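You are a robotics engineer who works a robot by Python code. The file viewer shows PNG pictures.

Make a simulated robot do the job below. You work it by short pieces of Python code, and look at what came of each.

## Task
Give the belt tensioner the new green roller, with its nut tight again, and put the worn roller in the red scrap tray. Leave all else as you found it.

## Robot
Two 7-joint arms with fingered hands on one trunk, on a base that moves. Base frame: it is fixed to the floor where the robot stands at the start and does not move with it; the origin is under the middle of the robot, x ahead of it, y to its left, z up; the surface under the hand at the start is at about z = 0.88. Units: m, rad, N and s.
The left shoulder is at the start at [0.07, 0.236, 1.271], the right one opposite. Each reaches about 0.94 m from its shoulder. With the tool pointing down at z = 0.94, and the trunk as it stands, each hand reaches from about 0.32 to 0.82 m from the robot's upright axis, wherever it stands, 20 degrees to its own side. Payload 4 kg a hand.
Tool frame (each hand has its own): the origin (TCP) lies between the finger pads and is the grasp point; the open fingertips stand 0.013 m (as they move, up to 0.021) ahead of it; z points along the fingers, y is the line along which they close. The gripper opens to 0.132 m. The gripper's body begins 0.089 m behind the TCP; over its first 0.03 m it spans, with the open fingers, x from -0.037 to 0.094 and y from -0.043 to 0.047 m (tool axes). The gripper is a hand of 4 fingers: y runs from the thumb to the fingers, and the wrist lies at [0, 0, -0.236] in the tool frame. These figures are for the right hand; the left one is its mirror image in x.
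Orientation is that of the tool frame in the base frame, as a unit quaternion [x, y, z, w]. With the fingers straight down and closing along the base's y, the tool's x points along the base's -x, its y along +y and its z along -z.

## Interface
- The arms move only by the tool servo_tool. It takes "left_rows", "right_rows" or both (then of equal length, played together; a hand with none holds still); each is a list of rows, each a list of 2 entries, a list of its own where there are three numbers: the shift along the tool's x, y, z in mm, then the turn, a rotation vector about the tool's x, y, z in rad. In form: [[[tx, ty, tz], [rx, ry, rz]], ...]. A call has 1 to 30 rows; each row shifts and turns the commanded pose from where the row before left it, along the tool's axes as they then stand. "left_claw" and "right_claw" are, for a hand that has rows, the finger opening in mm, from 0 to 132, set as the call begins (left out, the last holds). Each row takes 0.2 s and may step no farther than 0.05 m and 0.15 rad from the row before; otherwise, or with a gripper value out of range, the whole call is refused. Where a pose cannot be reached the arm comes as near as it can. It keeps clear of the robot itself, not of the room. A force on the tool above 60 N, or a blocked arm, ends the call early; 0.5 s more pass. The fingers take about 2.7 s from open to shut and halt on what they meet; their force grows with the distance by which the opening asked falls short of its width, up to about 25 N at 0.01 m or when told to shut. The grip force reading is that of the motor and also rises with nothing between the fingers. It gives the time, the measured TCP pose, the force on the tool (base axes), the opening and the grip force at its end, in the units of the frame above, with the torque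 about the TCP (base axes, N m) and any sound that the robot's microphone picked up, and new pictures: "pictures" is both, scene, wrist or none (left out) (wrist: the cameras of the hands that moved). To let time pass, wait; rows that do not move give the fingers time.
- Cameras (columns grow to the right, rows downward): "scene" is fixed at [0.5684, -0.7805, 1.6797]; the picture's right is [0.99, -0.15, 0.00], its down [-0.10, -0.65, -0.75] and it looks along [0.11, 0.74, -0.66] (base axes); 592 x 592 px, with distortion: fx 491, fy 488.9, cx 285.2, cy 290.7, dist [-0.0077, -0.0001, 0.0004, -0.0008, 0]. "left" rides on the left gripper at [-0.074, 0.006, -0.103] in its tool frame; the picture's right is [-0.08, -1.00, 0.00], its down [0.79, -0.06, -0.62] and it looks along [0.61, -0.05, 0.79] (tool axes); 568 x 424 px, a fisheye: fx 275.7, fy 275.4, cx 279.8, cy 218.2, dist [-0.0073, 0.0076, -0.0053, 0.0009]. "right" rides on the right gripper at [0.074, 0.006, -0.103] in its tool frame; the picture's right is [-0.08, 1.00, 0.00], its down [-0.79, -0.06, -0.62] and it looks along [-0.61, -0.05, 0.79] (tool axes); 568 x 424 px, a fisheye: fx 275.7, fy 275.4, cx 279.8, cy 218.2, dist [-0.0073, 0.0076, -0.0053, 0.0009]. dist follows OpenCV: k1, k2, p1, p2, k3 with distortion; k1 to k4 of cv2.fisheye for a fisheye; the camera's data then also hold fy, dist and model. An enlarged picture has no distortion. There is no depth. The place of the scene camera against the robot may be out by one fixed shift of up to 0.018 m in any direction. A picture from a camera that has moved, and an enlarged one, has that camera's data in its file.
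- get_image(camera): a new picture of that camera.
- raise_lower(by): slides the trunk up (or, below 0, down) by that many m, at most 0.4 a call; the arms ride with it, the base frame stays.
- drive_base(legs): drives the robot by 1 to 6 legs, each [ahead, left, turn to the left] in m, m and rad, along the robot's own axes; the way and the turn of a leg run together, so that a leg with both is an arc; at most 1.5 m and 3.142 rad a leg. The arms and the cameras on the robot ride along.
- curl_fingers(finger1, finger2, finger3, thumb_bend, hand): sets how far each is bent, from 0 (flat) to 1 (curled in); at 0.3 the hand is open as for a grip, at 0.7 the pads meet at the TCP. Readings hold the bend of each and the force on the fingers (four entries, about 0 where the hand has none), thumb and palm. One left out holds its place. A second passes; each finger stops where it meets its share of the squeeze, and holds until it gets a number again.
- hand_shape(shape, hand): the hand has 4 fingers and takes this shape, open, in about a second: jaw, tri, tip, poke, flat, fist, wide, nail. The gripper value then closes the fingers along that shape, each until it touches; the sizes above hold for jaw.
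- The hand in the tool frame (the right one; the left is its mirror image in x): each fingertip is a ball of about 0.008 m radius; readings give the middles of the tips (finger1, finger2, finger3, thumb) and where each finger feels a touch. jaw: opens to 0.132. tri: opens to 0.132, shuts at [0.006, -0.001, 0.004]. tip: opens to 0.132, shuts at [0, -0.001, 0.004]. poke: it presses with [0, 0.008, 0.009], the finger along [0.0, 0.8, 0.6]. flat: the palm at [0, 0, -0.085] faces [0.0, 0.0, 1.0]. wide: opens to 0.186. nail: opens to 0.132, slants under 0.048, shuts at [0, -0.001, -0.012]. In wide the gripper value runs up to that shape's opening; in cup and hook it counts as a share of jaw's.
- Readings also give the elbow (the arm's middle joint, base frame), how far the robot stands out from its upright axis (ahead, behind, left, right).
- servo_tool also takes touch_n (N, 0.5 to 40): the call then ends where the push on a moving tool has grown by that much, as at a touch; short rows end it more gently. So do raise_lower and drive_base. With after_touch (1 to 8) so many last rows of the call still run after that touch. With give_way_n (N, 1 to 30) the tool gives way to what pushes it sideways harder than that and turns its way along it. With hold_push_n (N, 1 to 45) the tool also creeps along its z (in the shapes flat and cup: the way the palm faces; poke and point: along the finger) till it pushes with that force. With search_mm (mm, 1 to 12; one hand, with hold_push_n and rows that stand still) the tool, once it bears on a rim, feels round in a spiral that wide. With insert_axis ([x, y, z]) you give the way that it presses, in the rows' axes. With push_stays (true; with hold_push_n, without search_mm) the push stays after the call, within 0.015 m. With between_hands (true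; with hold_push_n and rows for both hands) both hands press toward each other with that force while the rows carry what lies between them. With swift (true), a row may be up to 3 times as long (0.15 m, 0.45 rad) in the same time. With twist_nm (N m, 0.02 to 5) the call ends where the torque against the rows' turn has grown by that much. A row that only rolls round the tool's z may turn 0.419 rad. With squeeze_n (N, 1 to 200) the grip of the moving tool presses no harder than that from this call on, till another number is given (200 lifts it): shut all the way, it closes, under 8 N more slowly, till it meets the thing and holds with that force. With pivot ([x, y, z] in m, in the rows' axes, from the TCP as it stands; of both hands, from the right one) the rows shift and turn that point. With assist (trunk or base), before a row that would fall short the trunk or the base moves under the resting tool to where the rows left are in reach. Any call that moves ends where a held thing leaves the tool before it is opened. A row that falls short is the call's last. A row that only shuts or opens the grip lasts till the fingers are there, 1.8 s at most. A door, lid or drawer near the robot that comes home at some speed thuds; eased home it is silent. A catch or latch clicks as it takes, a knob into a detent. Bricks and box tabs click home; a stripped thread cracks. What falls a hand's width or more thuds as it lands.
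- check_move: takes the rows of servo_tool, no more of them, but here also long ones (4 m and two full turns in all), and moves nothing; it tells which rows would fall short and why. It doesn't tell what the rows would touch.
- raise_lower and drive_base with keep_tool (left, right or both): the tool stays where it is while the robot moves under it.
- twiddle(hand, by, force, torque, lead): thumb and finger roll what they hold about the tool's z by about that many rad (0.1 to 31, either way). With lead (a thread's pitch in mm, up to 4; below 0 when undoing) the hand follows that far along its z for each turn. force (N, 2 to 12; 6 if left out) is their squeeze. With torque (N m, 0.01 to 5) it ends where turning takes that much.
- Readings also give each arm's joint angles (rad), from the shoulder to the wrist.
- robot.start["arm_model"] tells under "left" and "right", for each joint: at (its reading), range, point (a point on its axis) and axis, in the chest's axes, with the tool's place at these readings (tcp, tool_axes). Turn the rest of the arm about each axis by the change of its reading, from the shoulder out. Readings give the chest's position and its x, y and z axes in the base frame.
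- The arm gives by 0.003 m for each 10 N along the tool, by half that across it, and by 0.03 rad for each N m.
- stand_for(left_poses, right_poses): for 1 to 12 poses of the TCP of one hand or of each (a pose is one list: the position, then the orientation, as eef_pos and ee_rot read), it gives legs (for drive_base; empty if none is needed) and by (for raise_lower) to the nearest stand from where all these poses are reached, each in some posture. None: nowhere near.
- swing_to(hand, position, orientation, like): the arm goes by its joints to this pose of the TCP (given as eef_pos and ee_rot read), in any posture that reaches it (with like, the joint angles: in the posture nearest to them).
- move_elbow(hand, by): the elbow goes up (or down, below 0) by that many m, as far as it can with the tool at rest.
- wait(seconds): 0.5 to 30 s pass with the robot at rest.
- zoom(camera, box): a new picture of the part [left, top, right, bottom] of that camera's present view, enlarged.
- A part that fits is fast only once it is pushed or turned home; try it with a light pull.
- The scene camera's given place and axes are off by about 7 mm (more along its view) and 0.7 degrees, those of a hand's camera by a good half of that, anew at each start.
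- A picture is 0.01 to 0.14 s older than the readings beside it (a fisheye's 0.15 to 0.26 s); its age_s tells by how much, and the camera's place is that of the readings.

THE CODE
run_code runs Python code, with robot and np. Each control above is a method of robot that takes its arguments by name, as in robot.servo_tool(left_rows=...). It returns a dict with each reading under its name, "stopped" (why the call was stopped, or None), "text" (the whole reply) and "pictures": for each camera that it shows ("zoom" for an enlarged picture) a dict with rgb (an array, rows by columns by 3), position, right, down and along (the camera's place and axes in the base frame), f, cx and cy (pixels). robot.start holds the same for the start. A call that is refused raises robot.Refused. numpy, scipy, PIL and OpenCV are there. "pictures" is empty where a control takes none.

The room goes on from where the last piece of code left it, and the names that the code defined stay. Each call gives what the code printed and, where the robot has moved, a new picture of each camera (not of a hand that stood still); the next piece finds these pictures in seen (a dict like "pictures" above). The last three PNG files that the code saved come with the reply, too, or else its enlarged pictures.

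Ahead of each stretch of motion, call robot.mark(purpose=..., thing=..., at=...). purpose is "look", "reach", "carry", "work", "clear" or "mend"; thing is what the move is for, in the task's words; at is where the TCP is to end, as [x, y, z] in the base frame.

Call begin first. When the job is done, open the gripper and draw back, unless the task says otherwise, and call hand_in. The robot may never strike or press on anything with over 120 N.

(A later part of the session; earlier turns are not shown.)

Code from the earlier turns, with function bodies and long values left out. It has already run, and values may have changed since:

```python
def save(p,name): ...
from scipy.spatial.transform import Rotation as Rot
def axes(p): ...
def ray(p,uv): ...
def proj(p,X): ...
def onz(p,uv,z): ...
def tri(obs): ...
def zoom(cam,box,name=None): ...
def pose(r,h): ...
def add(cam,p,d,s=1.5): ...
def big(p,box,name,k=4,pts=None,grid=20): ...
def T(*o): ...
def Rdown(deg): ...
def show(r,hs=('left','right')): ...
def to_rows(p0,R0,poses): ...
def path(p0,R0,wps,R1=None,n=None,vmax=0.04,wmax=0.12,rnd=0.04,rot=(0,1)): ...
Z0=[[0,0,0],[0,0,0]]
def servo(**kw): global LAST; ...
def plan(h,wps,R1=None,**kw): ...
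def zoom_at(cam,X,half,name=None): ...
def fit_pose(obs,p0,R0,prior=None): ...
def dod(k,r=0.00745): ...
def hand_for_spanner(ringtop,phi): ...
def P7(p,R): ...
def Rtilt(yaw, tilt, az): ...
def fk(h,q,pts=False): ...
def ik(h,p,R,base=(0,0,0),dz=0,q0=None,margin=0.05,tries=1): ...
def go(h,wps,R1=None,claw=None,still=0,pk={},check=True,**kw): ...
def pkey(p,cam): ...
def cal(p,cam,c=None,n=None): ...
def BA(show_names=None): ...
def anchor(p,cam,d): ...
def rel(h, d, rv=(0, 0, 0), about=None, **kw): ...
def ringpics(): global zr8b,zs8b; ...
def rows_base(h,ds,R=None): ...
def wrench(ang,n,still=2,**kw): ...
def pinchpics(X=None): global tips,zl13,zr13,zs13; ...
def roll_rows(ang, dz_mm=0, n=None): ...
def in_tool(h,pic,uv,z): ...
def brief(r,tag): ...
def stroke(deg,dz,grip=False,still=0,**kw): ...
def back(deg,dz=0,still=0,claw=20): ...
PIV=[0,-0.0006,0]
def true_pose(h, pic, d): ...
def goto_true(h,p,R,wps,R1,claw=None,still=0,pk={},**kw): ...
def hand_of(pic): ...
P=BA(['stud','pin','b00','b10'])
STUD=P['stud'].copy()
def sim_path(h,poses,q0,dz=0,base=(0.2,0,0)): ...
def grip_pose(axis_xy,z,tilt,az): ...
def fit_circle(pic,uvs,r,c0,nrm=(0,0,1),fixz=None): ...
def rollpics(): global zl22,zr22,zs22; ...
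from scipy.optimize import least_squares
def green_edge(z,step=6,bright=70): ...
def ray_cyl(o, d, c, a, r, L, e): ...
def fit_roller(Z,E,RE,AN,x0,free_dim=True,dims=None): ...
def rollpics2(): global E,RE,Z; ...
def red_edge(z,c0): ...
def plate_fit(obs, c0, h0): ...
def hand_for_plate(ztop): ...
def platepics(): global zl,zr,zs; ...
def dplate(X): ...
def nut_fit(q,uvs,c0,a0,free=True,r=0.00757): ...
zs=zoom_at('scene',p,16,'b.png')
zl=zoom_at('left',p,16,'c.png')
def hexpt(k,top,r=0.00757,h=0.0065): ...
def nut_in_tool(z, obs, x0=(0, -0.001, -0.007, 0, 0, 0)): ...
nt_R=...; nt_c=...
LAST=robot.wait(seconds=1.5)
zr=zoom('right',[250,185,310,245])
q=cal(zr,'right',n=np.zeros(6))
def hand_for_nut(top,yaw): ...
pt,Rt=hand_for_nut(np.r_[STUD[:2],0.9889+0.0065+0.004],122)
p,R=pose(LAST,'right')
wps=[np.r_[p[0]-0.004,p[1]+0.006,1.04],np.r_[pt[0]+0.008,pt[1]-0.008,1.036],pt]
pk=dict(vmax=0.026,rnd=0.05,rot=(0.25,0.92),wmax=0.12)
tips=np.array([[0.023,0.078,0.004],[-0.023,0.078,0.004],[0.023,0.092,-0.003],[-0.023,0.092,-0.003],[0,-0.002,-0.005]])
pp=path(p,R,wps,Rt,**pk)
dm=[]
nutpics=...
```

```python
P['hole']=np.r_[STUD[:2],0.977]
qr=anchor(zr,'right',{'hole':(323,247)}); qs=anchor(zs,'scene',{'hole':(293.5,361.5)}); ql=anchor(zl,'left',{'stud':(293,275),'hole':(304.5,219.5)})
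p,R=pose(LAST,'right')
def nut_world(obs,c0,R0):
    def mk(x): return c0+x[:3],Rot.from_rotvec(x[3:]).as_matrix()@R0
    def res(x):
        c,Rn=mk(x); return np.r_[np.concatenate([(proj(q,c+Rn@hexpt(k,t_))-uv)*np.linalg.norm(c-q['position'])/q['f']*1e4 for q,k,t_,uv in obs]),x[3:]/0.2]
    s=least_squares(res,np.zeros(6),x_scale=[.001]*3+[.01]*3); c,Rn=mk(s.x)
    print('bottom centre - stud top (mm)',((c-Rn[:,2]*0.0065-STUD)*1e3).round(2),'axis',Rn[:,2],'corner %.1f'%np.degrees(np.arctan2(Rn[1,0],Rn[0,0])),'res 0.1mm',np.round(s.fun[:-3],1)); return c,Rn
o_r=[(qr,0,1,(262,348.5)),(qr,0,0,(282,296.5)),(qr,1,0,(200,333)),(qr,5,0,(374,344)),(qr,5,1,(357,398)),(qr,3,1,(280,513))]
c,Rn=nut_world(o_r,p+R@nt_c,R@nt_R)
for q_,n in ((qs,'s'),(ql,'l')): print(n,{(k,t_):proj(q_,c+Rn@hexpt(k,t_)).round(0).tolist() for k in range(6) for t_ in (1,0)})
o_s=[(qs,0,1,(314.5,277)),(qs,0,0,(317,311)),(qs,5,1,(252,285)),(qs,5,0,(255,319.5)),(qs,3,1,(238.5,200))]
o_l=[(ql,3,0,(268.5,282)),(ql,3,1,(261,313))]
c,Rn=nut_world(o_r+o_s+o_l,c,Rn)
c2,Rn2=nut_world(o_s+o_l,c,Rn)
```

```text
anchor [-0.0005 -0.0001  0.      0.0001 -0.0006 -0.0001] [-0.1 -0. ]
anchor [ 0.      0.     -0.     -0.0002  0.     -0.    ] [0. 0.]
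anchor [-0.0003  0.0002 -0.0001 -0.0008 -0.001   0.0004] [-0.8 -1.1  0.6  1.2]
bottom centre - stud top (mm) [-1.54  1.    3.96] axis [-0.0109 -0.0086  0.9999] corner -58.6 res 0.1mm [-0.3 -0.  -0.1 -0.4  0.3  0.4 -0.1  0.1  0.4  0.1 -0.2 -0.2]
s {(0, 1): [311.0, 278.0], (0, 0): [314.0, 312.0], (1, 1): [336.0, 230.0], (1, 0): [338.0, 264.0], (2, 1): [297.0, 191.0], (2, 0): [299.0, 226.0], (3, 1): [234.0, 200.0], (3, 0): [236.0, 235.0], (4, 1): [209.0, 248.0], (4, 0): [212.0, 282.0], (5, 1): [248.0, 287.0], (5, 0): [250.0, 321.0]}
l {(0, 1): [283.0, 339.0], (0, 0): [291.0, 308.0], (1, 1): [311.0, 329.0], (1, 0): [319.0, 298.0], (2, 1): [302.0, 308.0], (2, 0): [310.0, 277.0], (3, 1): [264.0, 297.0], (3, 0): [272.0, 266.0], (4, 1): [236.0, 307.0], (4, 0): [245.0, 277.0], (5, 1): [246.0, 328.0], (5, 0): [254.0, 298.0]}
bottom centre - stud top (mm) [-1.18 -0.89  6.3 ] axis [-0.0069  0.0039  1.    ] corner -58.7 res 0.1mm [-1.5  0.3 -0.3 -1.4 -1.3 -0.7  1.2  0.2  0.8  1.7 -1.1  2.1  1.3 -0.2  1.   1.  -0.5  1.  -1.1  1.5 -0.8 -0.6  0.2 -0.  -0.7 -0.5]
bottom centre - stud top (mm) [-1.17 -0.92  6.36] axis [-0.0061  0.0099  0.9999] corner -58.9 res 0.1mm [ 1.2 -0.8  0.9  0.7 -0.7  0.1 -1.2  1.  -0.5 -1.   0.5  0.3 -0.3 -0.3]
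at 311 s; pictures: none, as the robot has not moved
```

```python
nt_c=R.T@(c-p); nt_R=R.T@Rn; print(nt_c)
ds=[(0.5,0.35,-0.8),(0.5,0.35,-1.2),(0.2,0.2,-1.3),(0,0,-1.3),(0,0,-1.2),(0,0,-1),(0,0,-1),(0,0,-1),(0,0,-0.8),(0,0,-0.8),(0,0,-0.6),(0,0,-0.6),(0,0,-0.5)]
print(np.sum(ds,0))
r=servo(right_rows=rows_base('right',ds)+[Z0]*4,touch_n=2); brief(r,'on'); print(r.get('right_mean force'),r['right_fingertips'])
nutpics()
```

```text
[ 0.0013 -0.0017 -0.0086]
[  1.2   0.9 -12.1]
on t 314.0 stopped in row 12 (right hand): the force on the tool changed by as much as was asked; the commanded pose now lies on the row's line, as far along as the tool got [ 0.594  -0.212   0.9818] yaw 121.6 w 0.0073 F [-0.6, 1.0, 1.2] T [0.0, 0.02, 0.02] ff [0.0, 4.7, 0.1, 0.0, 5.3, 0.0] [None, [-0.0001, 0.0051, -0.0036], None, [-0.0005, -0.0075, -0.0039]] q5,7 -1.143 -0.689 
None [[0.0241, 0.0913, -0.0032], [0.0001, 0.0107, -0.0117], [-0.0232, 0.0921, -0.0023], [0.0, -0.0143, -0.0131]]
at 314 s; pictures: scene, right, a.png, b.png, c.png
```

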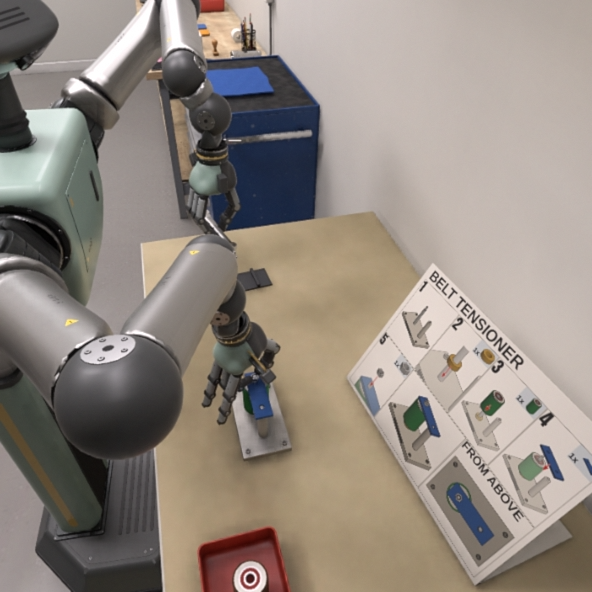

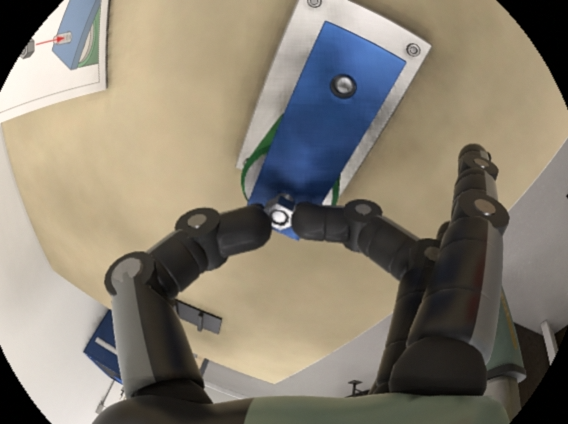

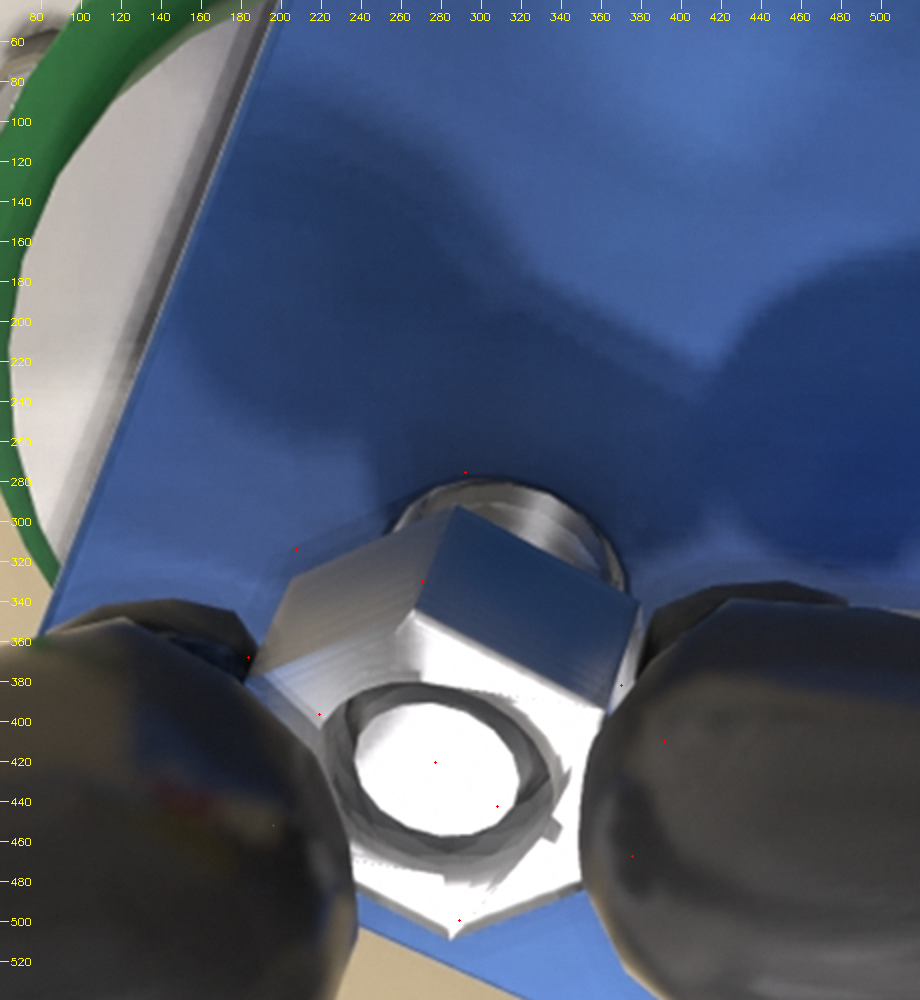

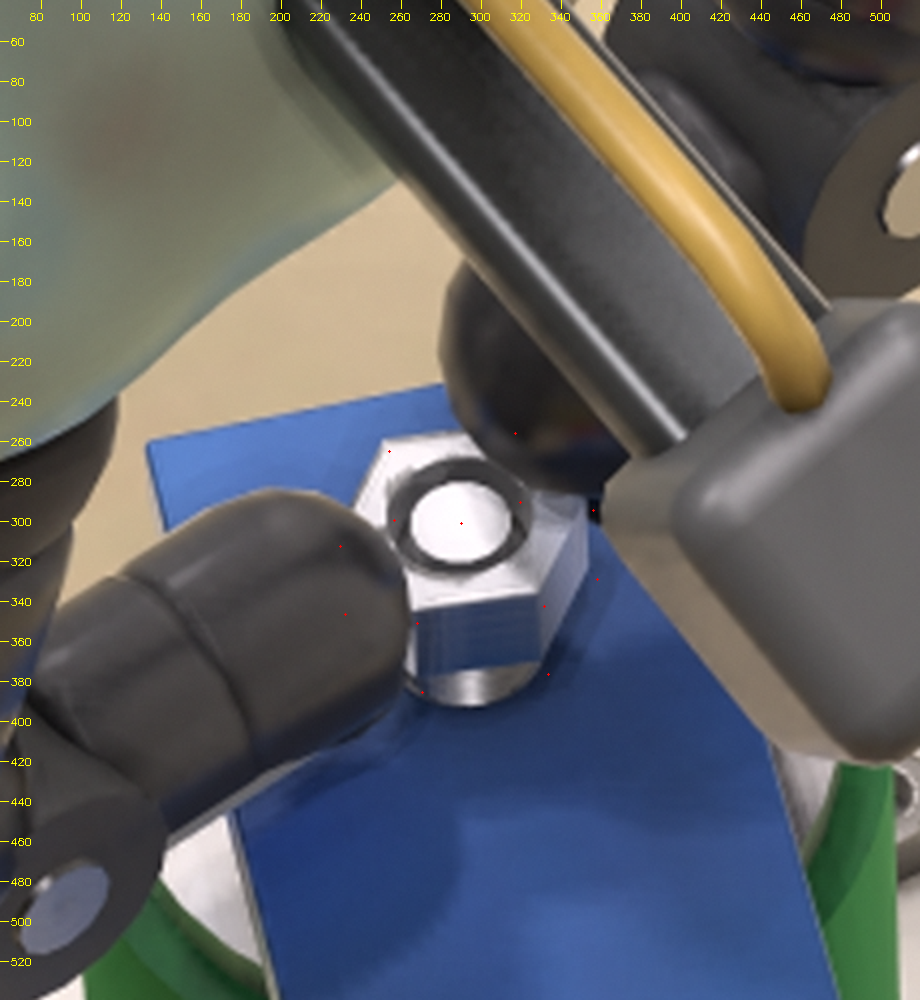

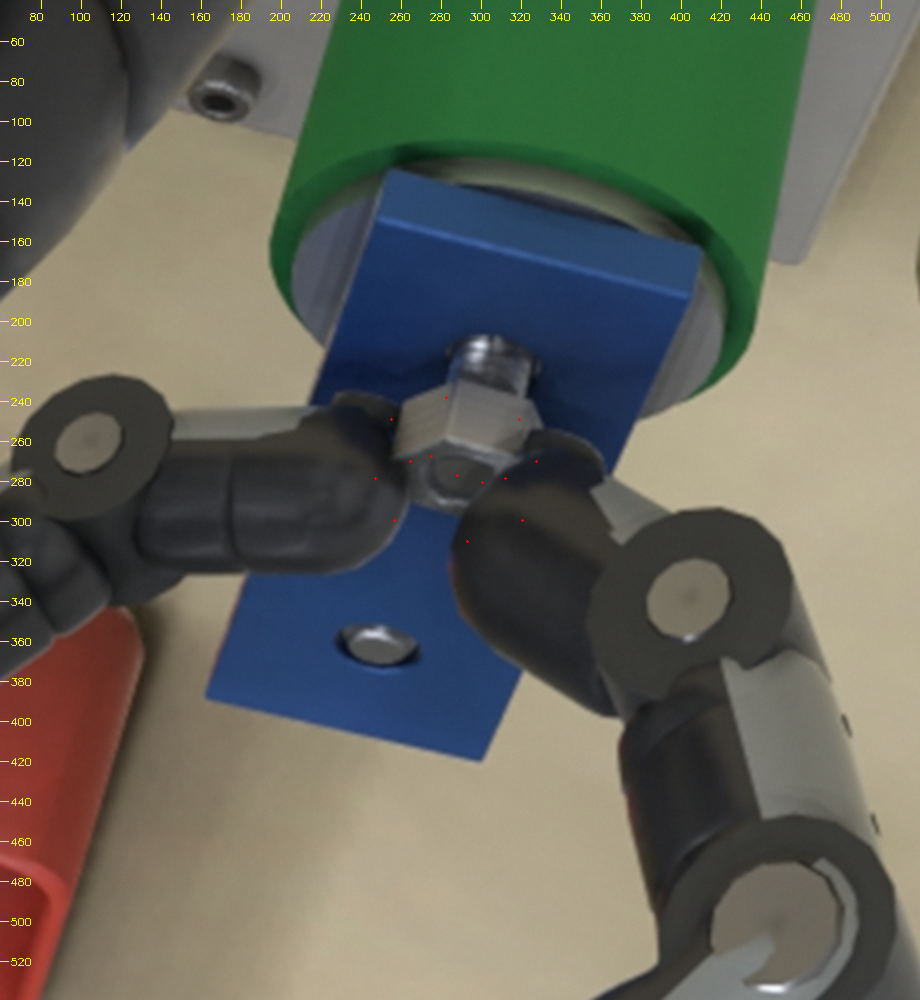

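```python
qr=anchor(zr,'right',{'stud':(278,424)}); qs=anchor(zs,'scene',{'stud':(290,300.5)}); ql=anchor(zl,'left',{'hole':(304.5,219.5)})
p,R=pose(LAST,'right')
o_r=[(qr,0,1,(267,344)),(qr,0,0,(288,292)),(qr,1,0,(206,328)),(qr,5,0,(379,340)),(qr,5,1,(362,394)),(qr,3,1,(285,509))]
o_s=[(qs,0,1,(327,336.5)),(qs,0,0,(329,370)),(qs,5,1,(265,344.5)),(qs,3,1,(251,259.5))]
o_l=[(ql,3,0,(289,231)),(ql,3,1,(281.5,261))]
c,Rn=nut_world(o_r+o_s+o_l,p+R@nt_c,R@nt_R); print(c)
piv=R.T@(np.r_[STUD[:2]+(p+R@nt_c-c)[:2],0.987]-p); ax=R.T@np.array([0,0,1.]); print(piv)
n=16; w=np.ones(n); w[0]=w[-1]=0.6; w/=w.sum()
rows=[[(-ax*0.6*a_).tolist(),(-ax*np.radians(120)*a_).tolist()] for a_ in w]
# the same rows as shifts of the TCP, for the reach test
ps=[];Rq=R.copy();cw=p+R@piv
for a_ in np.cumsum(w):
    Q=Rot.from_rotvec([0,0,-np.radians(120)*a_]).as_matrix(); ps.append((cw+Q@(p-cw)-[0,0,0.0006*a_],Q@R))
t_=robot.check_move(right_rows=to_rows(p,R,ps))['text']; print(t_)
if t_.startswith('every row'):
    robot.mark(purpose='work',thing='nut',at=[float(STUD[0]),float(STUD[1]),0.974])
    r=servo(right_rows=rows+[Z0]*3,pivot=piv.tolist()); brief(r,'start'); print(r['right_mean force'],r['right_fingertips'])
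    nutpics()
```

```text
anchor [-0.0001 -0.0002 -0.      0.0002 -0.0001  0.    ] [-0. -0.]
anchor [ 0.  0. -0. -0.  0. -0.] [0. 0.]
anchor [-0.0002  0.0003 -0.0001 -0.001  -0.001   0.0001] [-0.1  0.1]
bottom centre - stud top (mm) [ 0.17 -0.63 -4.94] axis [-0.0147 -0.0062  0.9999] corner -59.5 res 0.1mm [ 0.8  0.   0.4 -1.7 -1.7 -0.7  2.3  0.   2.9  1.4 -1.2  1.9  2.3 -0.5  2.9 -0.   0.4  0.2  2.5 -2.4 -1.5 -0.9 -2.3 -1.7]
[ 0.5944 -0.2122  0.9904]
[ 0.0007 -0.0012 -0.0051]
every row is in reach
right fingertips at the last pose, as now bent (base frame): [[0.57, -0.124, 0.962], [0.595, -0.199, 0.989], [0.615, -0.121, 0.962], [0.596, -0.223, 0.997]]
start t 318.3 None [ 0.5944 -0.212   0.9818] yaw 2.2 w 0.0074 F [-3.0, 2.5, -0.2] T [0.03, -0.01, 0.01] ff [0.0, 5.6, 0.0, 0.0, 2.8, 0.1] [None, [-0.0008, 0.0059, -0.0043], None, [0.0008, -0.0069, -0.0034]] q5,7 -1.309 1.607 
[-0.28, 0.16, -1.04] [[0.0241, 0.0913, -0.0032], [0.0001, 0.0107, -0.0117], [-0.0232, 0.0921, -0.0023], [0.0, -0.0143, -0.0131]]
at 318 s; pictures: scene, right, a.png, b.png, c.png
```

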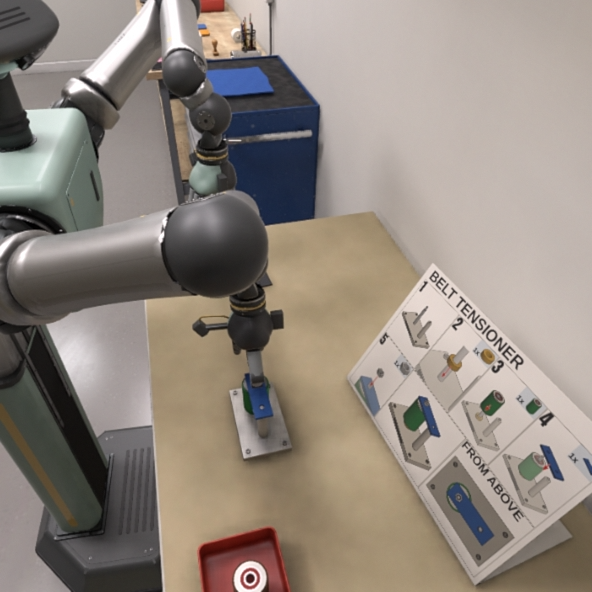

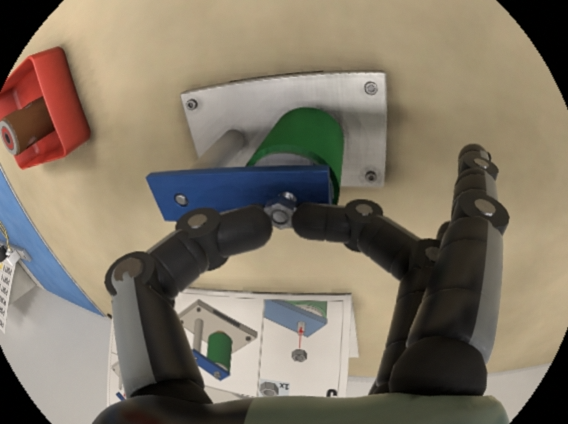

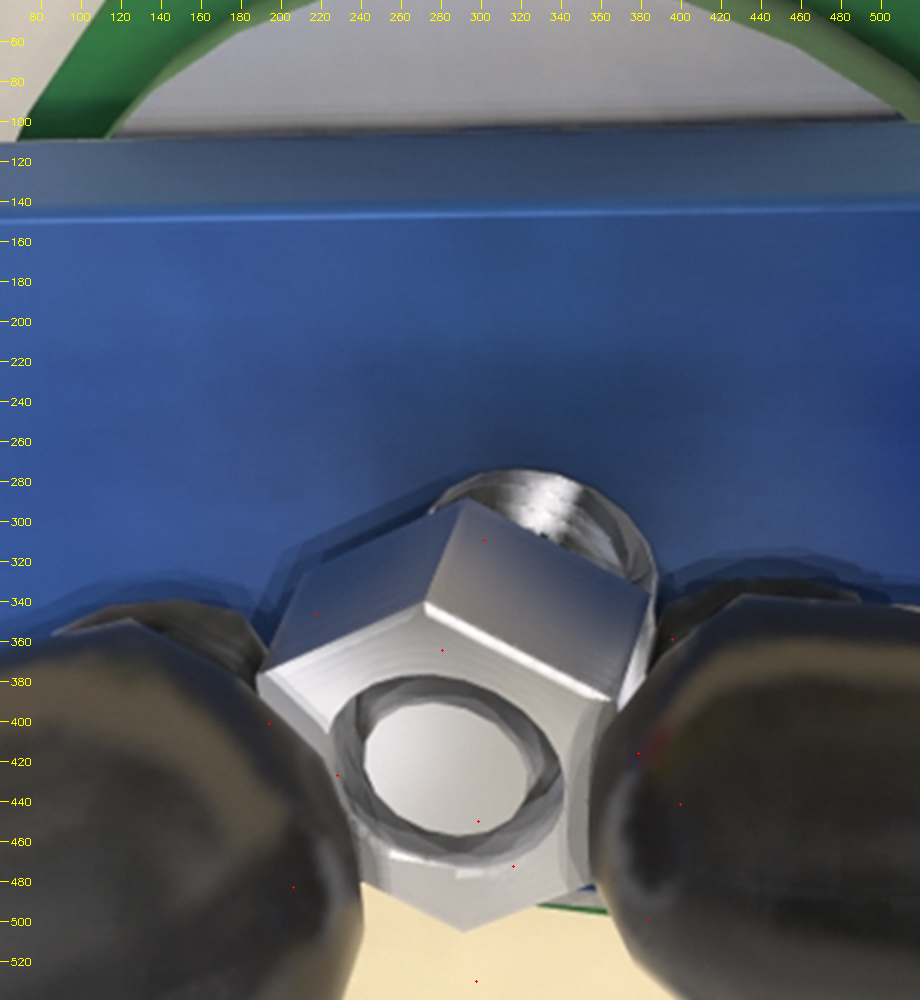

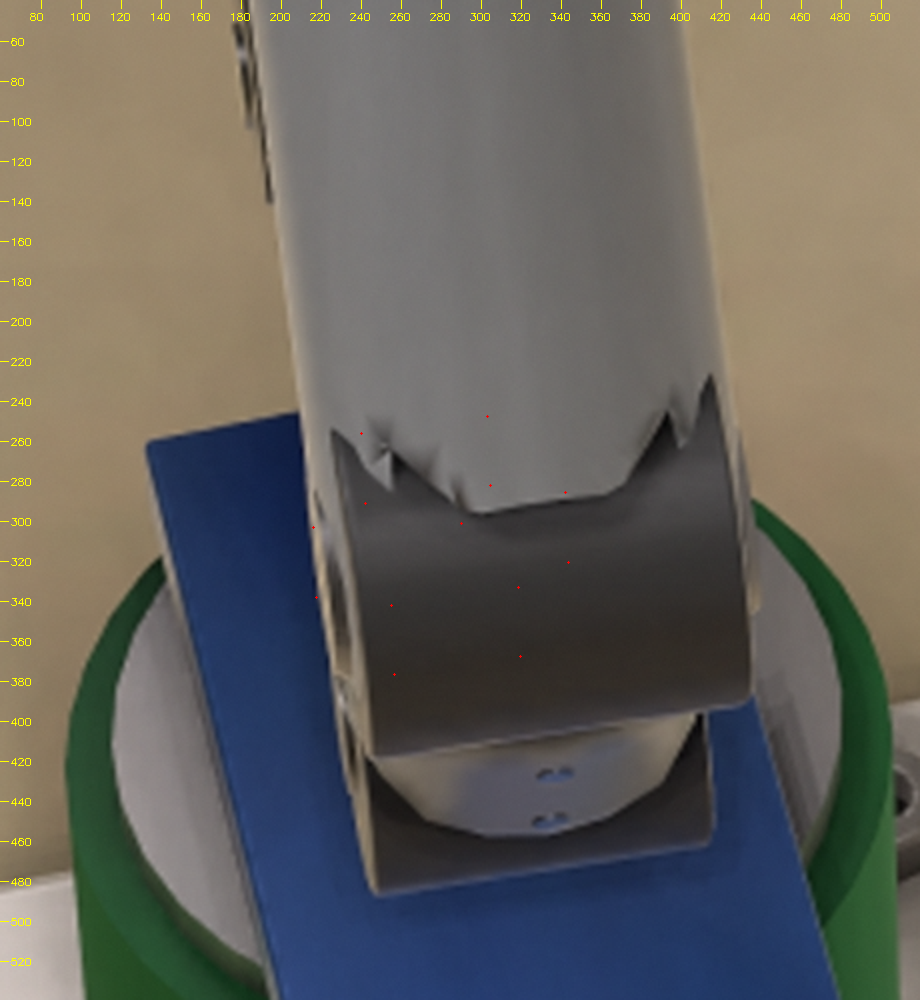

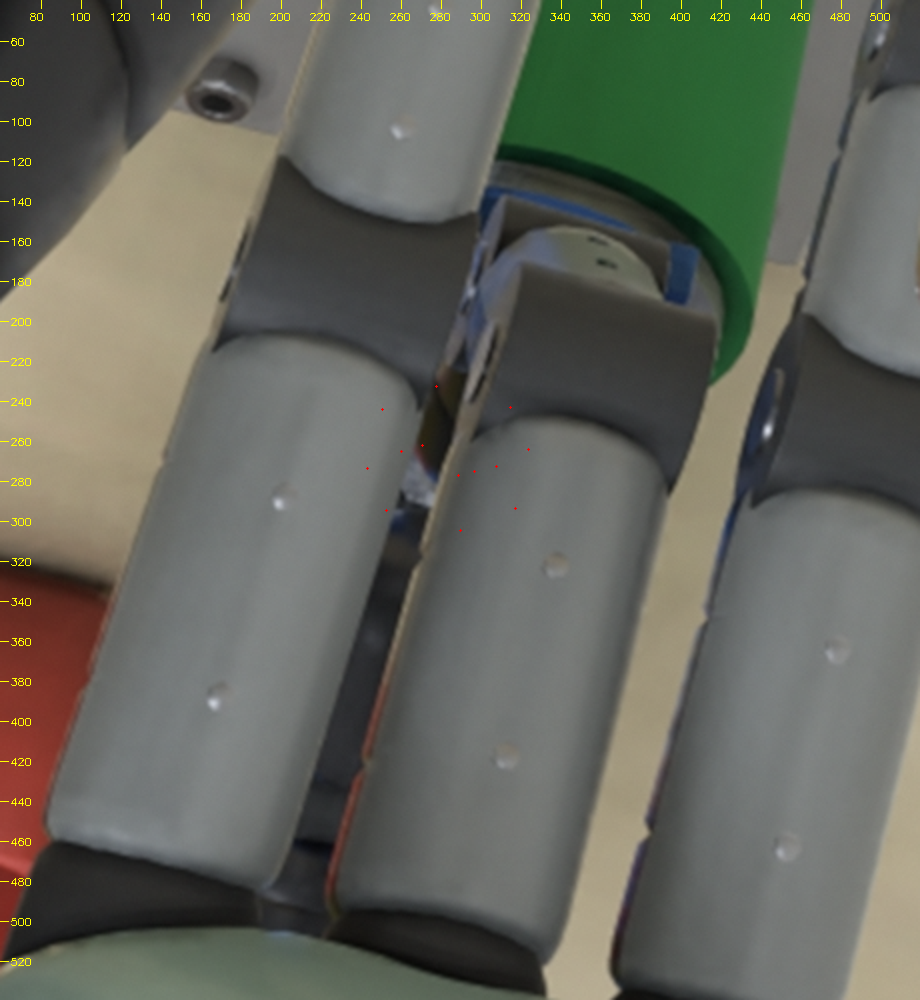

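```python
p,R=pose(LAST,'right')
yaw0=2.2; R1=Rdown(yaw0+18); p1=np.r_[STUD[:2],0.9757]-R1@np.array(PIV)
cn=np.r_[STUD[:2],0.988]; l0=R.T@(cn-p); l1=R1.T@(cn-p1); rv=Rot.from_matrix(R.T@R1).as_rotvec(); print(l0,l1,np.linalg.norm(rv))
ps=[]
for x in (0.25,0.6,1.0):
    Rq=R@Rot.from_rotvec(rv*x).as_matrix(); ps.append((cn-Rq@(l0+(l1-l0)*x),Rq))
rows=[Z0,Z0]+to_rows(p,R,ps); print([np.round(np.linalg.norm(r_[1]),3) for r_ in rows])
if max(np.linalg.norm(r_[1]) for r_ in rows)>0.149:
    ps=[]
    for x in (0.2,0.45,0.72,1.0):
        Rq=R@Rot.from_rotvec(rv*x).as_matrix(); ps.append((cn-Rq@(l0+(l1-l0)*x),Rq))
    rows=[Z0,Z0]+to_rows(p,R,ps)
print(robot.check_move(right_rows=rows+roll_rows(np.radians(215)))['text'])
r=servo(right_rows=rows+[Z0],right_claw=22); brief(r,'right'); print(r['right_fingertips'])
zr=zoom('right',[225,160,345,270]); big(zr,[40,100,540,480],'a.png',2); zl=zoom_at('left',STUD,17,'c.png'); zs=zoom_at('scene',STUD,17,'b.png')
```

```text
[ 0.     -0.001  -0.0061] [-0.     -0.0006 -0.0123] 0.3916525922692989
[np.float64(0.0), np.float64(0.0), np.float64(0.098), np.float64(0.137), np.float64(0.157)]
every row is in reach
right fingertips at the last pose, as now bent (base frame): [[0.682, -0.245, 0.979], [0.604, -0.218, 0.987], [0.657, -0.283, 0.979], [0.583, -0.203, 0.989]]
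right t 321.0 None [ 0.5932 -0.2119  0.9762] yaw 20.1 w 0.0221 F [0.4, -0.2, -0.4] T [0.02, -0.01, 0.0] ff [0.0, 0.1, 0.1, 0.0, 0.0, 0.0] None q5,7 -1.175 1.119 
[[0.0231, 0.1022, -0.0121], [-0.0002, 0.0186, -0.0104], [-0.0233, 0.1034, -0.0135], [0.0004, -0.0208, -0.0125]]
at 321 s; pictures: scene, right, a.png, c.png, b.png
```

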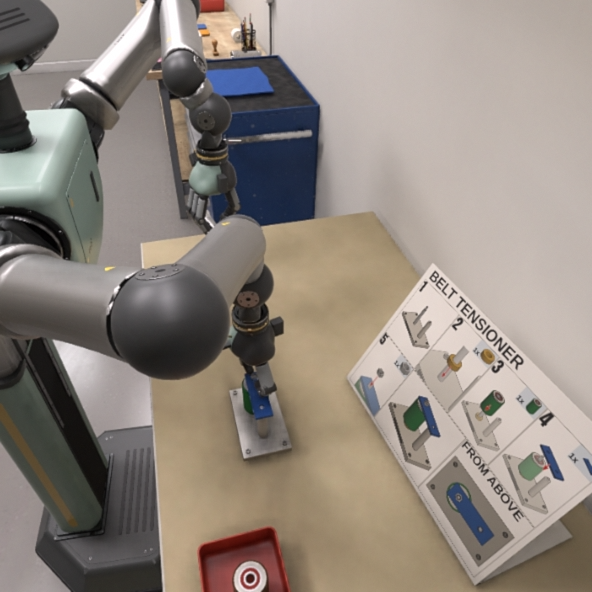

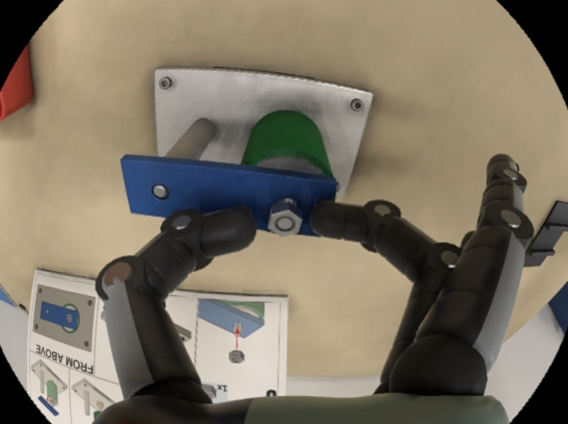

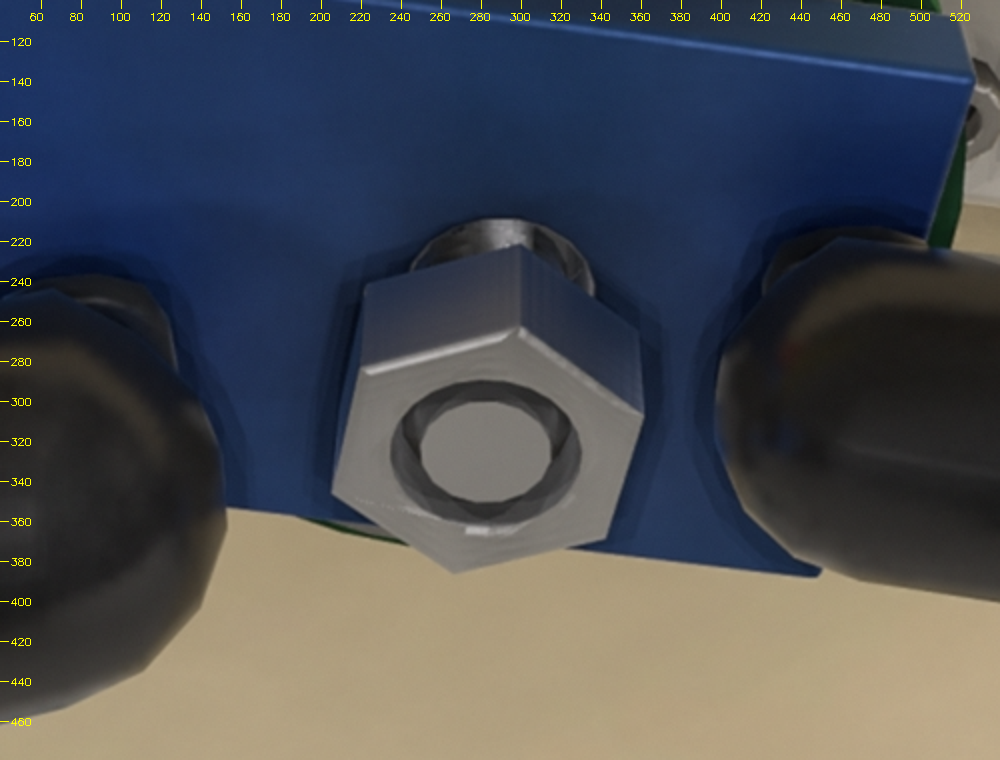

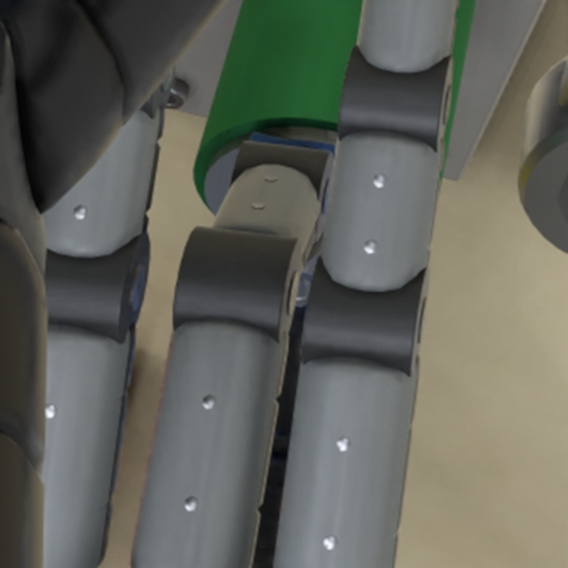

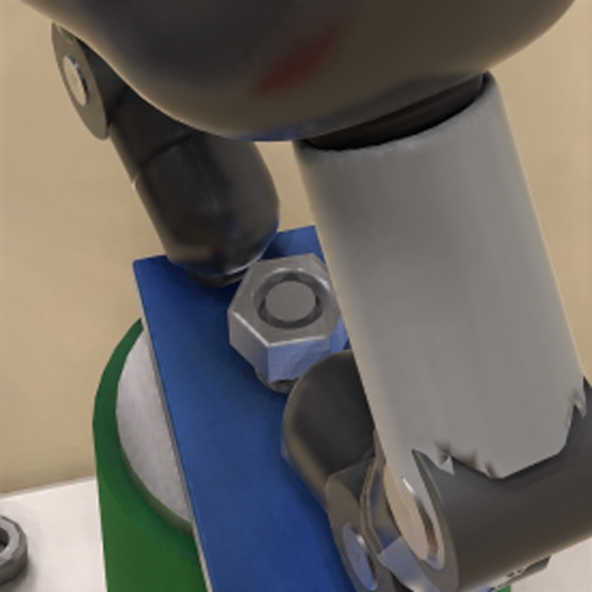

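```python
uv_a=(283,325); za=zr; pa,Ra=pose(LAST,'right')
r=servo(right_rows=roll_rows(np.radians(215))+[Z0]*3,pivot=PIV); brief(r,'back'); print(r['right_fingertips'])
zr=zoom('right',[225,160,345,270]); big(zr,[40,100,540,480],'a.png',2); zl=zoom_at('left',STUD,17,'c.png'); zs=zoom_at('scene',STUD,17,'b.png')
```

```text
back t 323.6 None [ 0.5953 -0.2114  0.976 ] yaw -125.2 w 0.0221 F [-0.2, -0.2, 0.5] T [-0.02, 0.01, -0.02] ff [0.0, 0.0, 0.1, 0.0, 0.0, 0.0] None q5,7 -1.145 -2.635 
[[0.0231, 0.1022, -0.0121], [-0.0002, 0.0186, -0.0104], [-0.0233, 0.1034, -0.0135], [0.0004, -0.0208, -0.0125]]
at 324 s; pictures: scene, right, a.png, c.png, b.png
```

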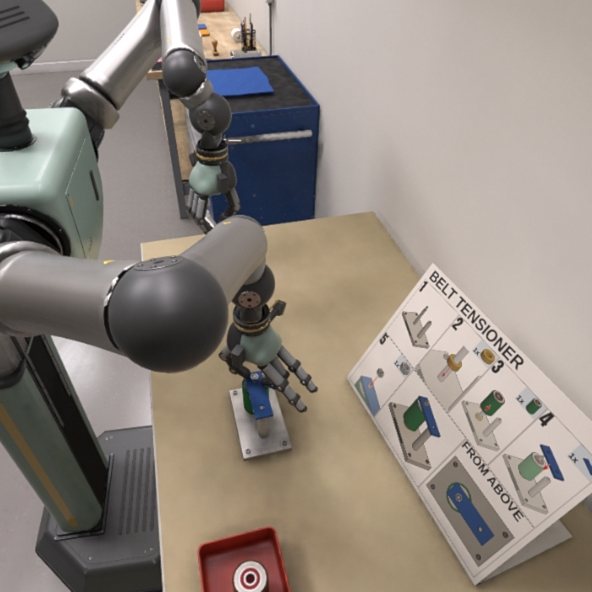

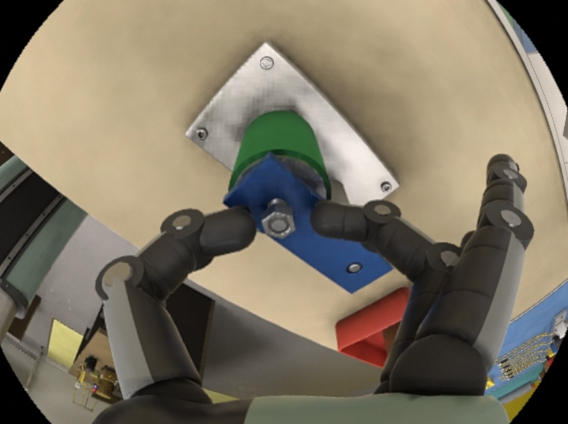

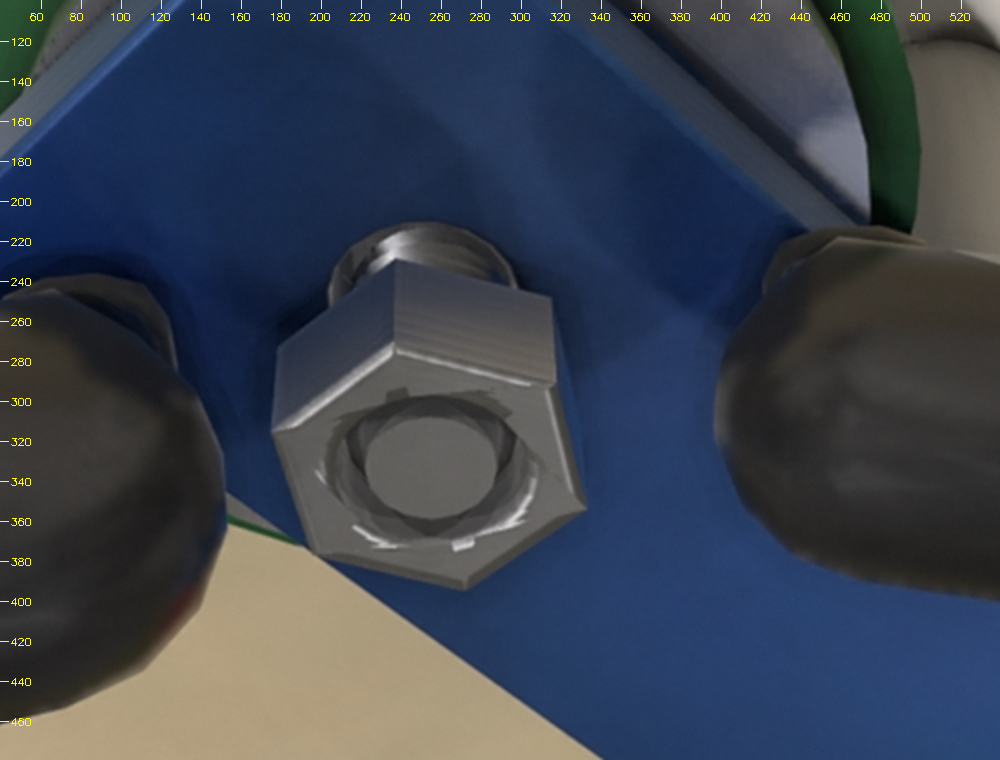

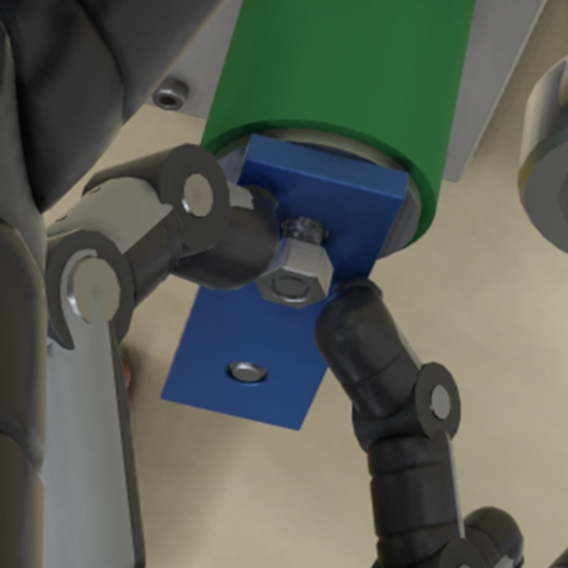

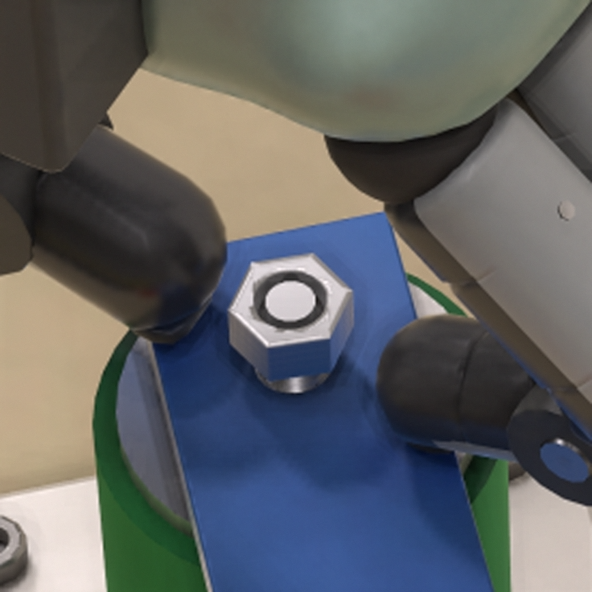

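```python
def stud_tool(z,uv,zt=-0.0127):
    p,R=pose(LAST,'right'); o,d=ray(cal(z,'right',n=np.zeros(6)),uv); o=R.T@(o-p); d=R.T@d; return o+d*(zt-o[2])/d[2]
p,R=pose(LAST,'right')
sa=stud_tool(zr,uv_a); sb=stud_tool(zr,(255.5,333)); 
A=(R.T-Ra.T)[:2,:2]; e=np.linalg.solve(A,(sb-sa)[:2]); CEN=sb[:2]-(R.T@np.r_[e,0])[:2]; print(sa,sb,'offset',e,'pivot seen at',CEN)
rows=rows_base('right',[(e[0]*1e3,e[1]*1e3,-0.4)])+[Z0]*2+roll_rows(np.radians(-300),-1.04)+[Z0]*3
r=servo(right_rows=rows,pivot=PIV,right_claw=0,squeeze_n=8); brief(r,'turn'); print(r['right_mean force'],r['right_fingertips'])
zr=zoom('right',[225,160,345,270]); big(zr,[40,100,540,480],'a.png',2); zl=zoom_at('left',STUD,17,'c.png'); zs=zoom_at('scene',STUD,17,'b.png')
```

```text
[ 0.0002  0.0009 -0.0127] [-0.0005 -0.0016 -0.0127] offset [-0.0011  0.0008] pivot seen at [-0.0005 -0.0002]
turn t 327.7 None [ 0.5953 -0.2108  0.9739] yaw -65.2 w 0.0079 F [2.7, 0.8, 0.0] T [0.03, 0.03, -0.02] ff [0.0, 7.8, 0.0, 0.0, 5.6, 0.0] [None, [-0.0001, 0.0057, -0.0111], None, [0.001, -0.0082, -0.0129]] q5,7 -1.257 2.597 
[2.77, 0.36, -0.14] [[0.0225, 0.077, 0.0044], [0.0, 0.0107, -0.0111], [-0.0234, 0.0799, 0.0035], [-0.001, -0.0152, -0.0125]]
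at 328 s; pictures: scene, right, a.png, c.png, b.png
```

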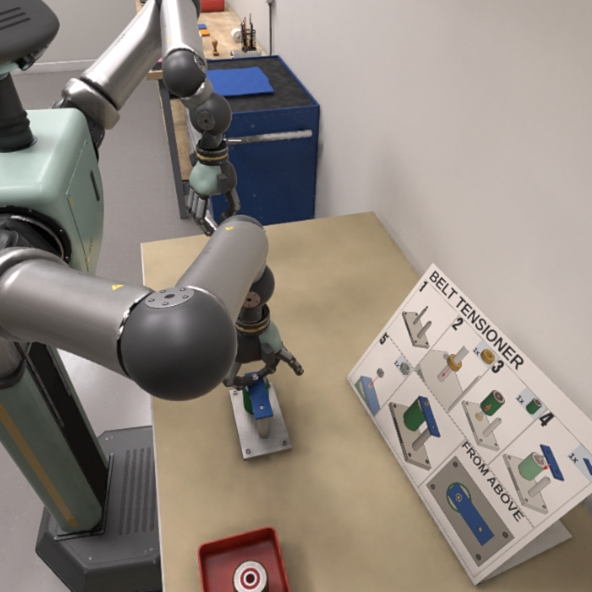

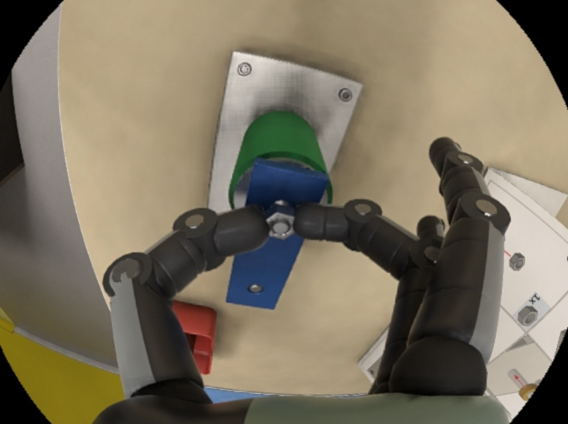

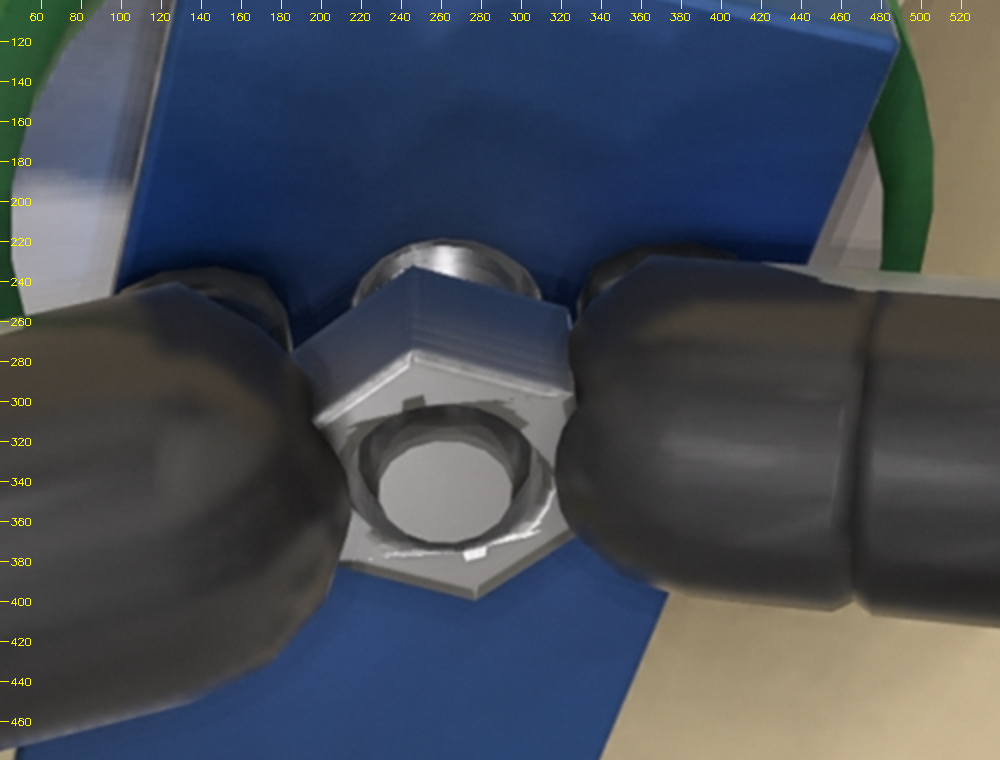

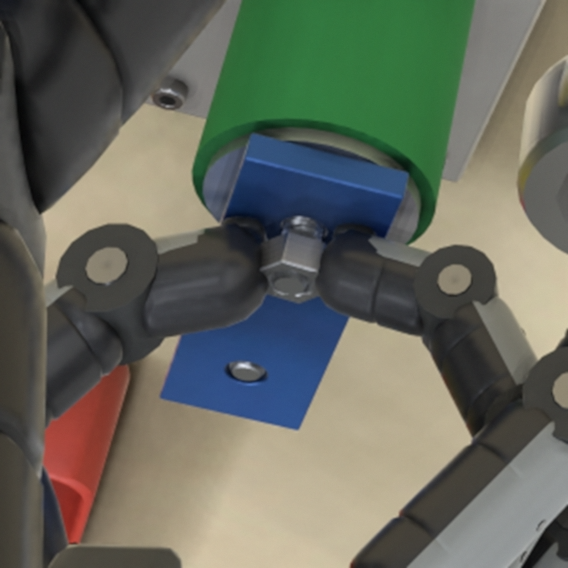

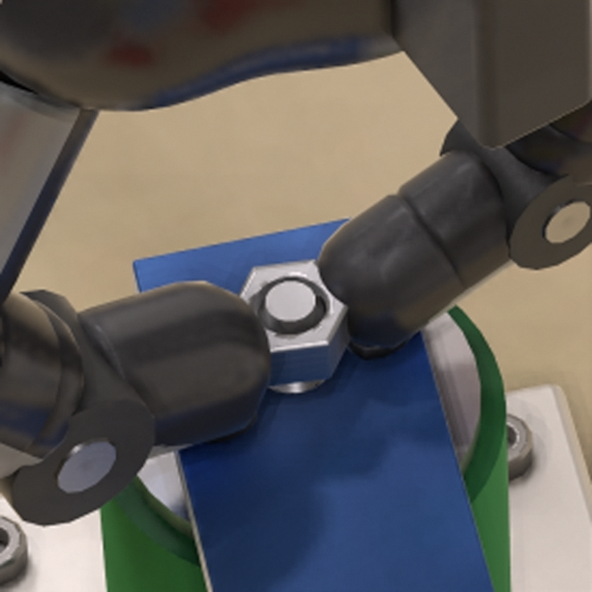

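```python
def turn(deg,dz,still=0,sq=8,**kw):
    r=servo(right_rows=[Z0,Z0]+roll_rows(np.radians(-deg),dz)+[Z0]*still,pivot=PIV,right_claw=0,squeeze_n=sq,**kw); brief(r,'turn'); return r
for i in range(3):
    r=back(300,0.6,claw=21)
    if r['stopped'] or max(r['right_finger forces'])>1 or np.linalg.norm(r['right_wrist_force'])>4: break
    r=turn(300,-0.6,still=3 if i==2 else 0)
    if r['stopped'] or np.linalg.norm(r['right_wrist_force'])>8 or r['right_grip_width']<0.005: break
print(i,r['right_fingertips'])
zr=zoom('right',[225,160,345,270]); big(zr,[40,100,540,480],'a.png',2); zl=zoom_at('left',STUD,17,'c.png'); zs=zoom_at('scene',STUD,17,'b.png')
```

```text
back t 332.2 None [ 0.5942 -0.2113  0.9746] yaw -124.7 w 0.0209 F [0.4, 0.5, 0.6] T [0.01, 0.01, 0.02] ff [0.0, 0.0, 0.1, 0.1, 0.0, 0.0] None q5,7 -1.138 -2.635 
turn t 336.7 None [ 0.5946 -0.2101  0.9739] yaw -65.3 w 0.008 F [2.6, 0.5, -0.1] T [0.02, 0.01, 0.01] ff [0.1, 8.4, 0.0, 0.0, 5.6, 0.0] [None, [-0.0005, 0.0063, -0.01], None, [0.0008, -0.008, -0.0122]] q5,7 -1.293 2.595 
back t 340.9 None [ 0.595  -0.212   0.9735] yaw -125.1 w 0.0221 F [0.0, 0.8, 0.2] T [0.01, -0.04, 0.02] ff [0.0, 0.1, 0.0, 0.0, 0.0, 0.0] None q5,7 -1.141 -2.634 
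turn t 345.4 None [ 0.5953 -0.2116  0.9748] yaw -65.3 w 0.008 F [2.1, -0.2, -0.5] T [-0.03, 0.03, 0.03] ff [0.1, 7.7, 0.0, 0.0, 4.8, 0.1] [None, [0.0007, 0.0055, -0.01], None, [0.0008, -0.0072, -0.0118]] q5,7 -1.292 2.594 
back t 349.6 None [ 0.5939 -0.2116  0.9736] yaw -125.1 w 0.0216 F [-0.1, -0.1, -0.4] T [0.02, 0.03, 0.0] ff [0.0, 0.1, 0.1, 0.0, 0.0, 0.1] None q5,7 -1.136 -2.634 
turn t 354.0 None [ 0.5958 -0.2101  0.9735] yaw -65.2 w 0.0081 F [2.1, 0.6, 0.3] T [0.01, 0.03, -0.03] ff [0.0, 7.2, 0.0, 0.0, 4.5, 0.1] [None, [-0.0004, 0.0056, -0.0102], None, [0.0008, -0.0067, -0.0114]] q5,7 -1.285 2.594 
2 [[0.0231, 0.0779, 0.004], [0.0004, 0.0125, -0.0106], [-0.0234, 0.0794, 0.0035], [0.0002, -0.0138, -0.0131]]
at 354 s; pictures: scene, a.png, c.png, b.png
```

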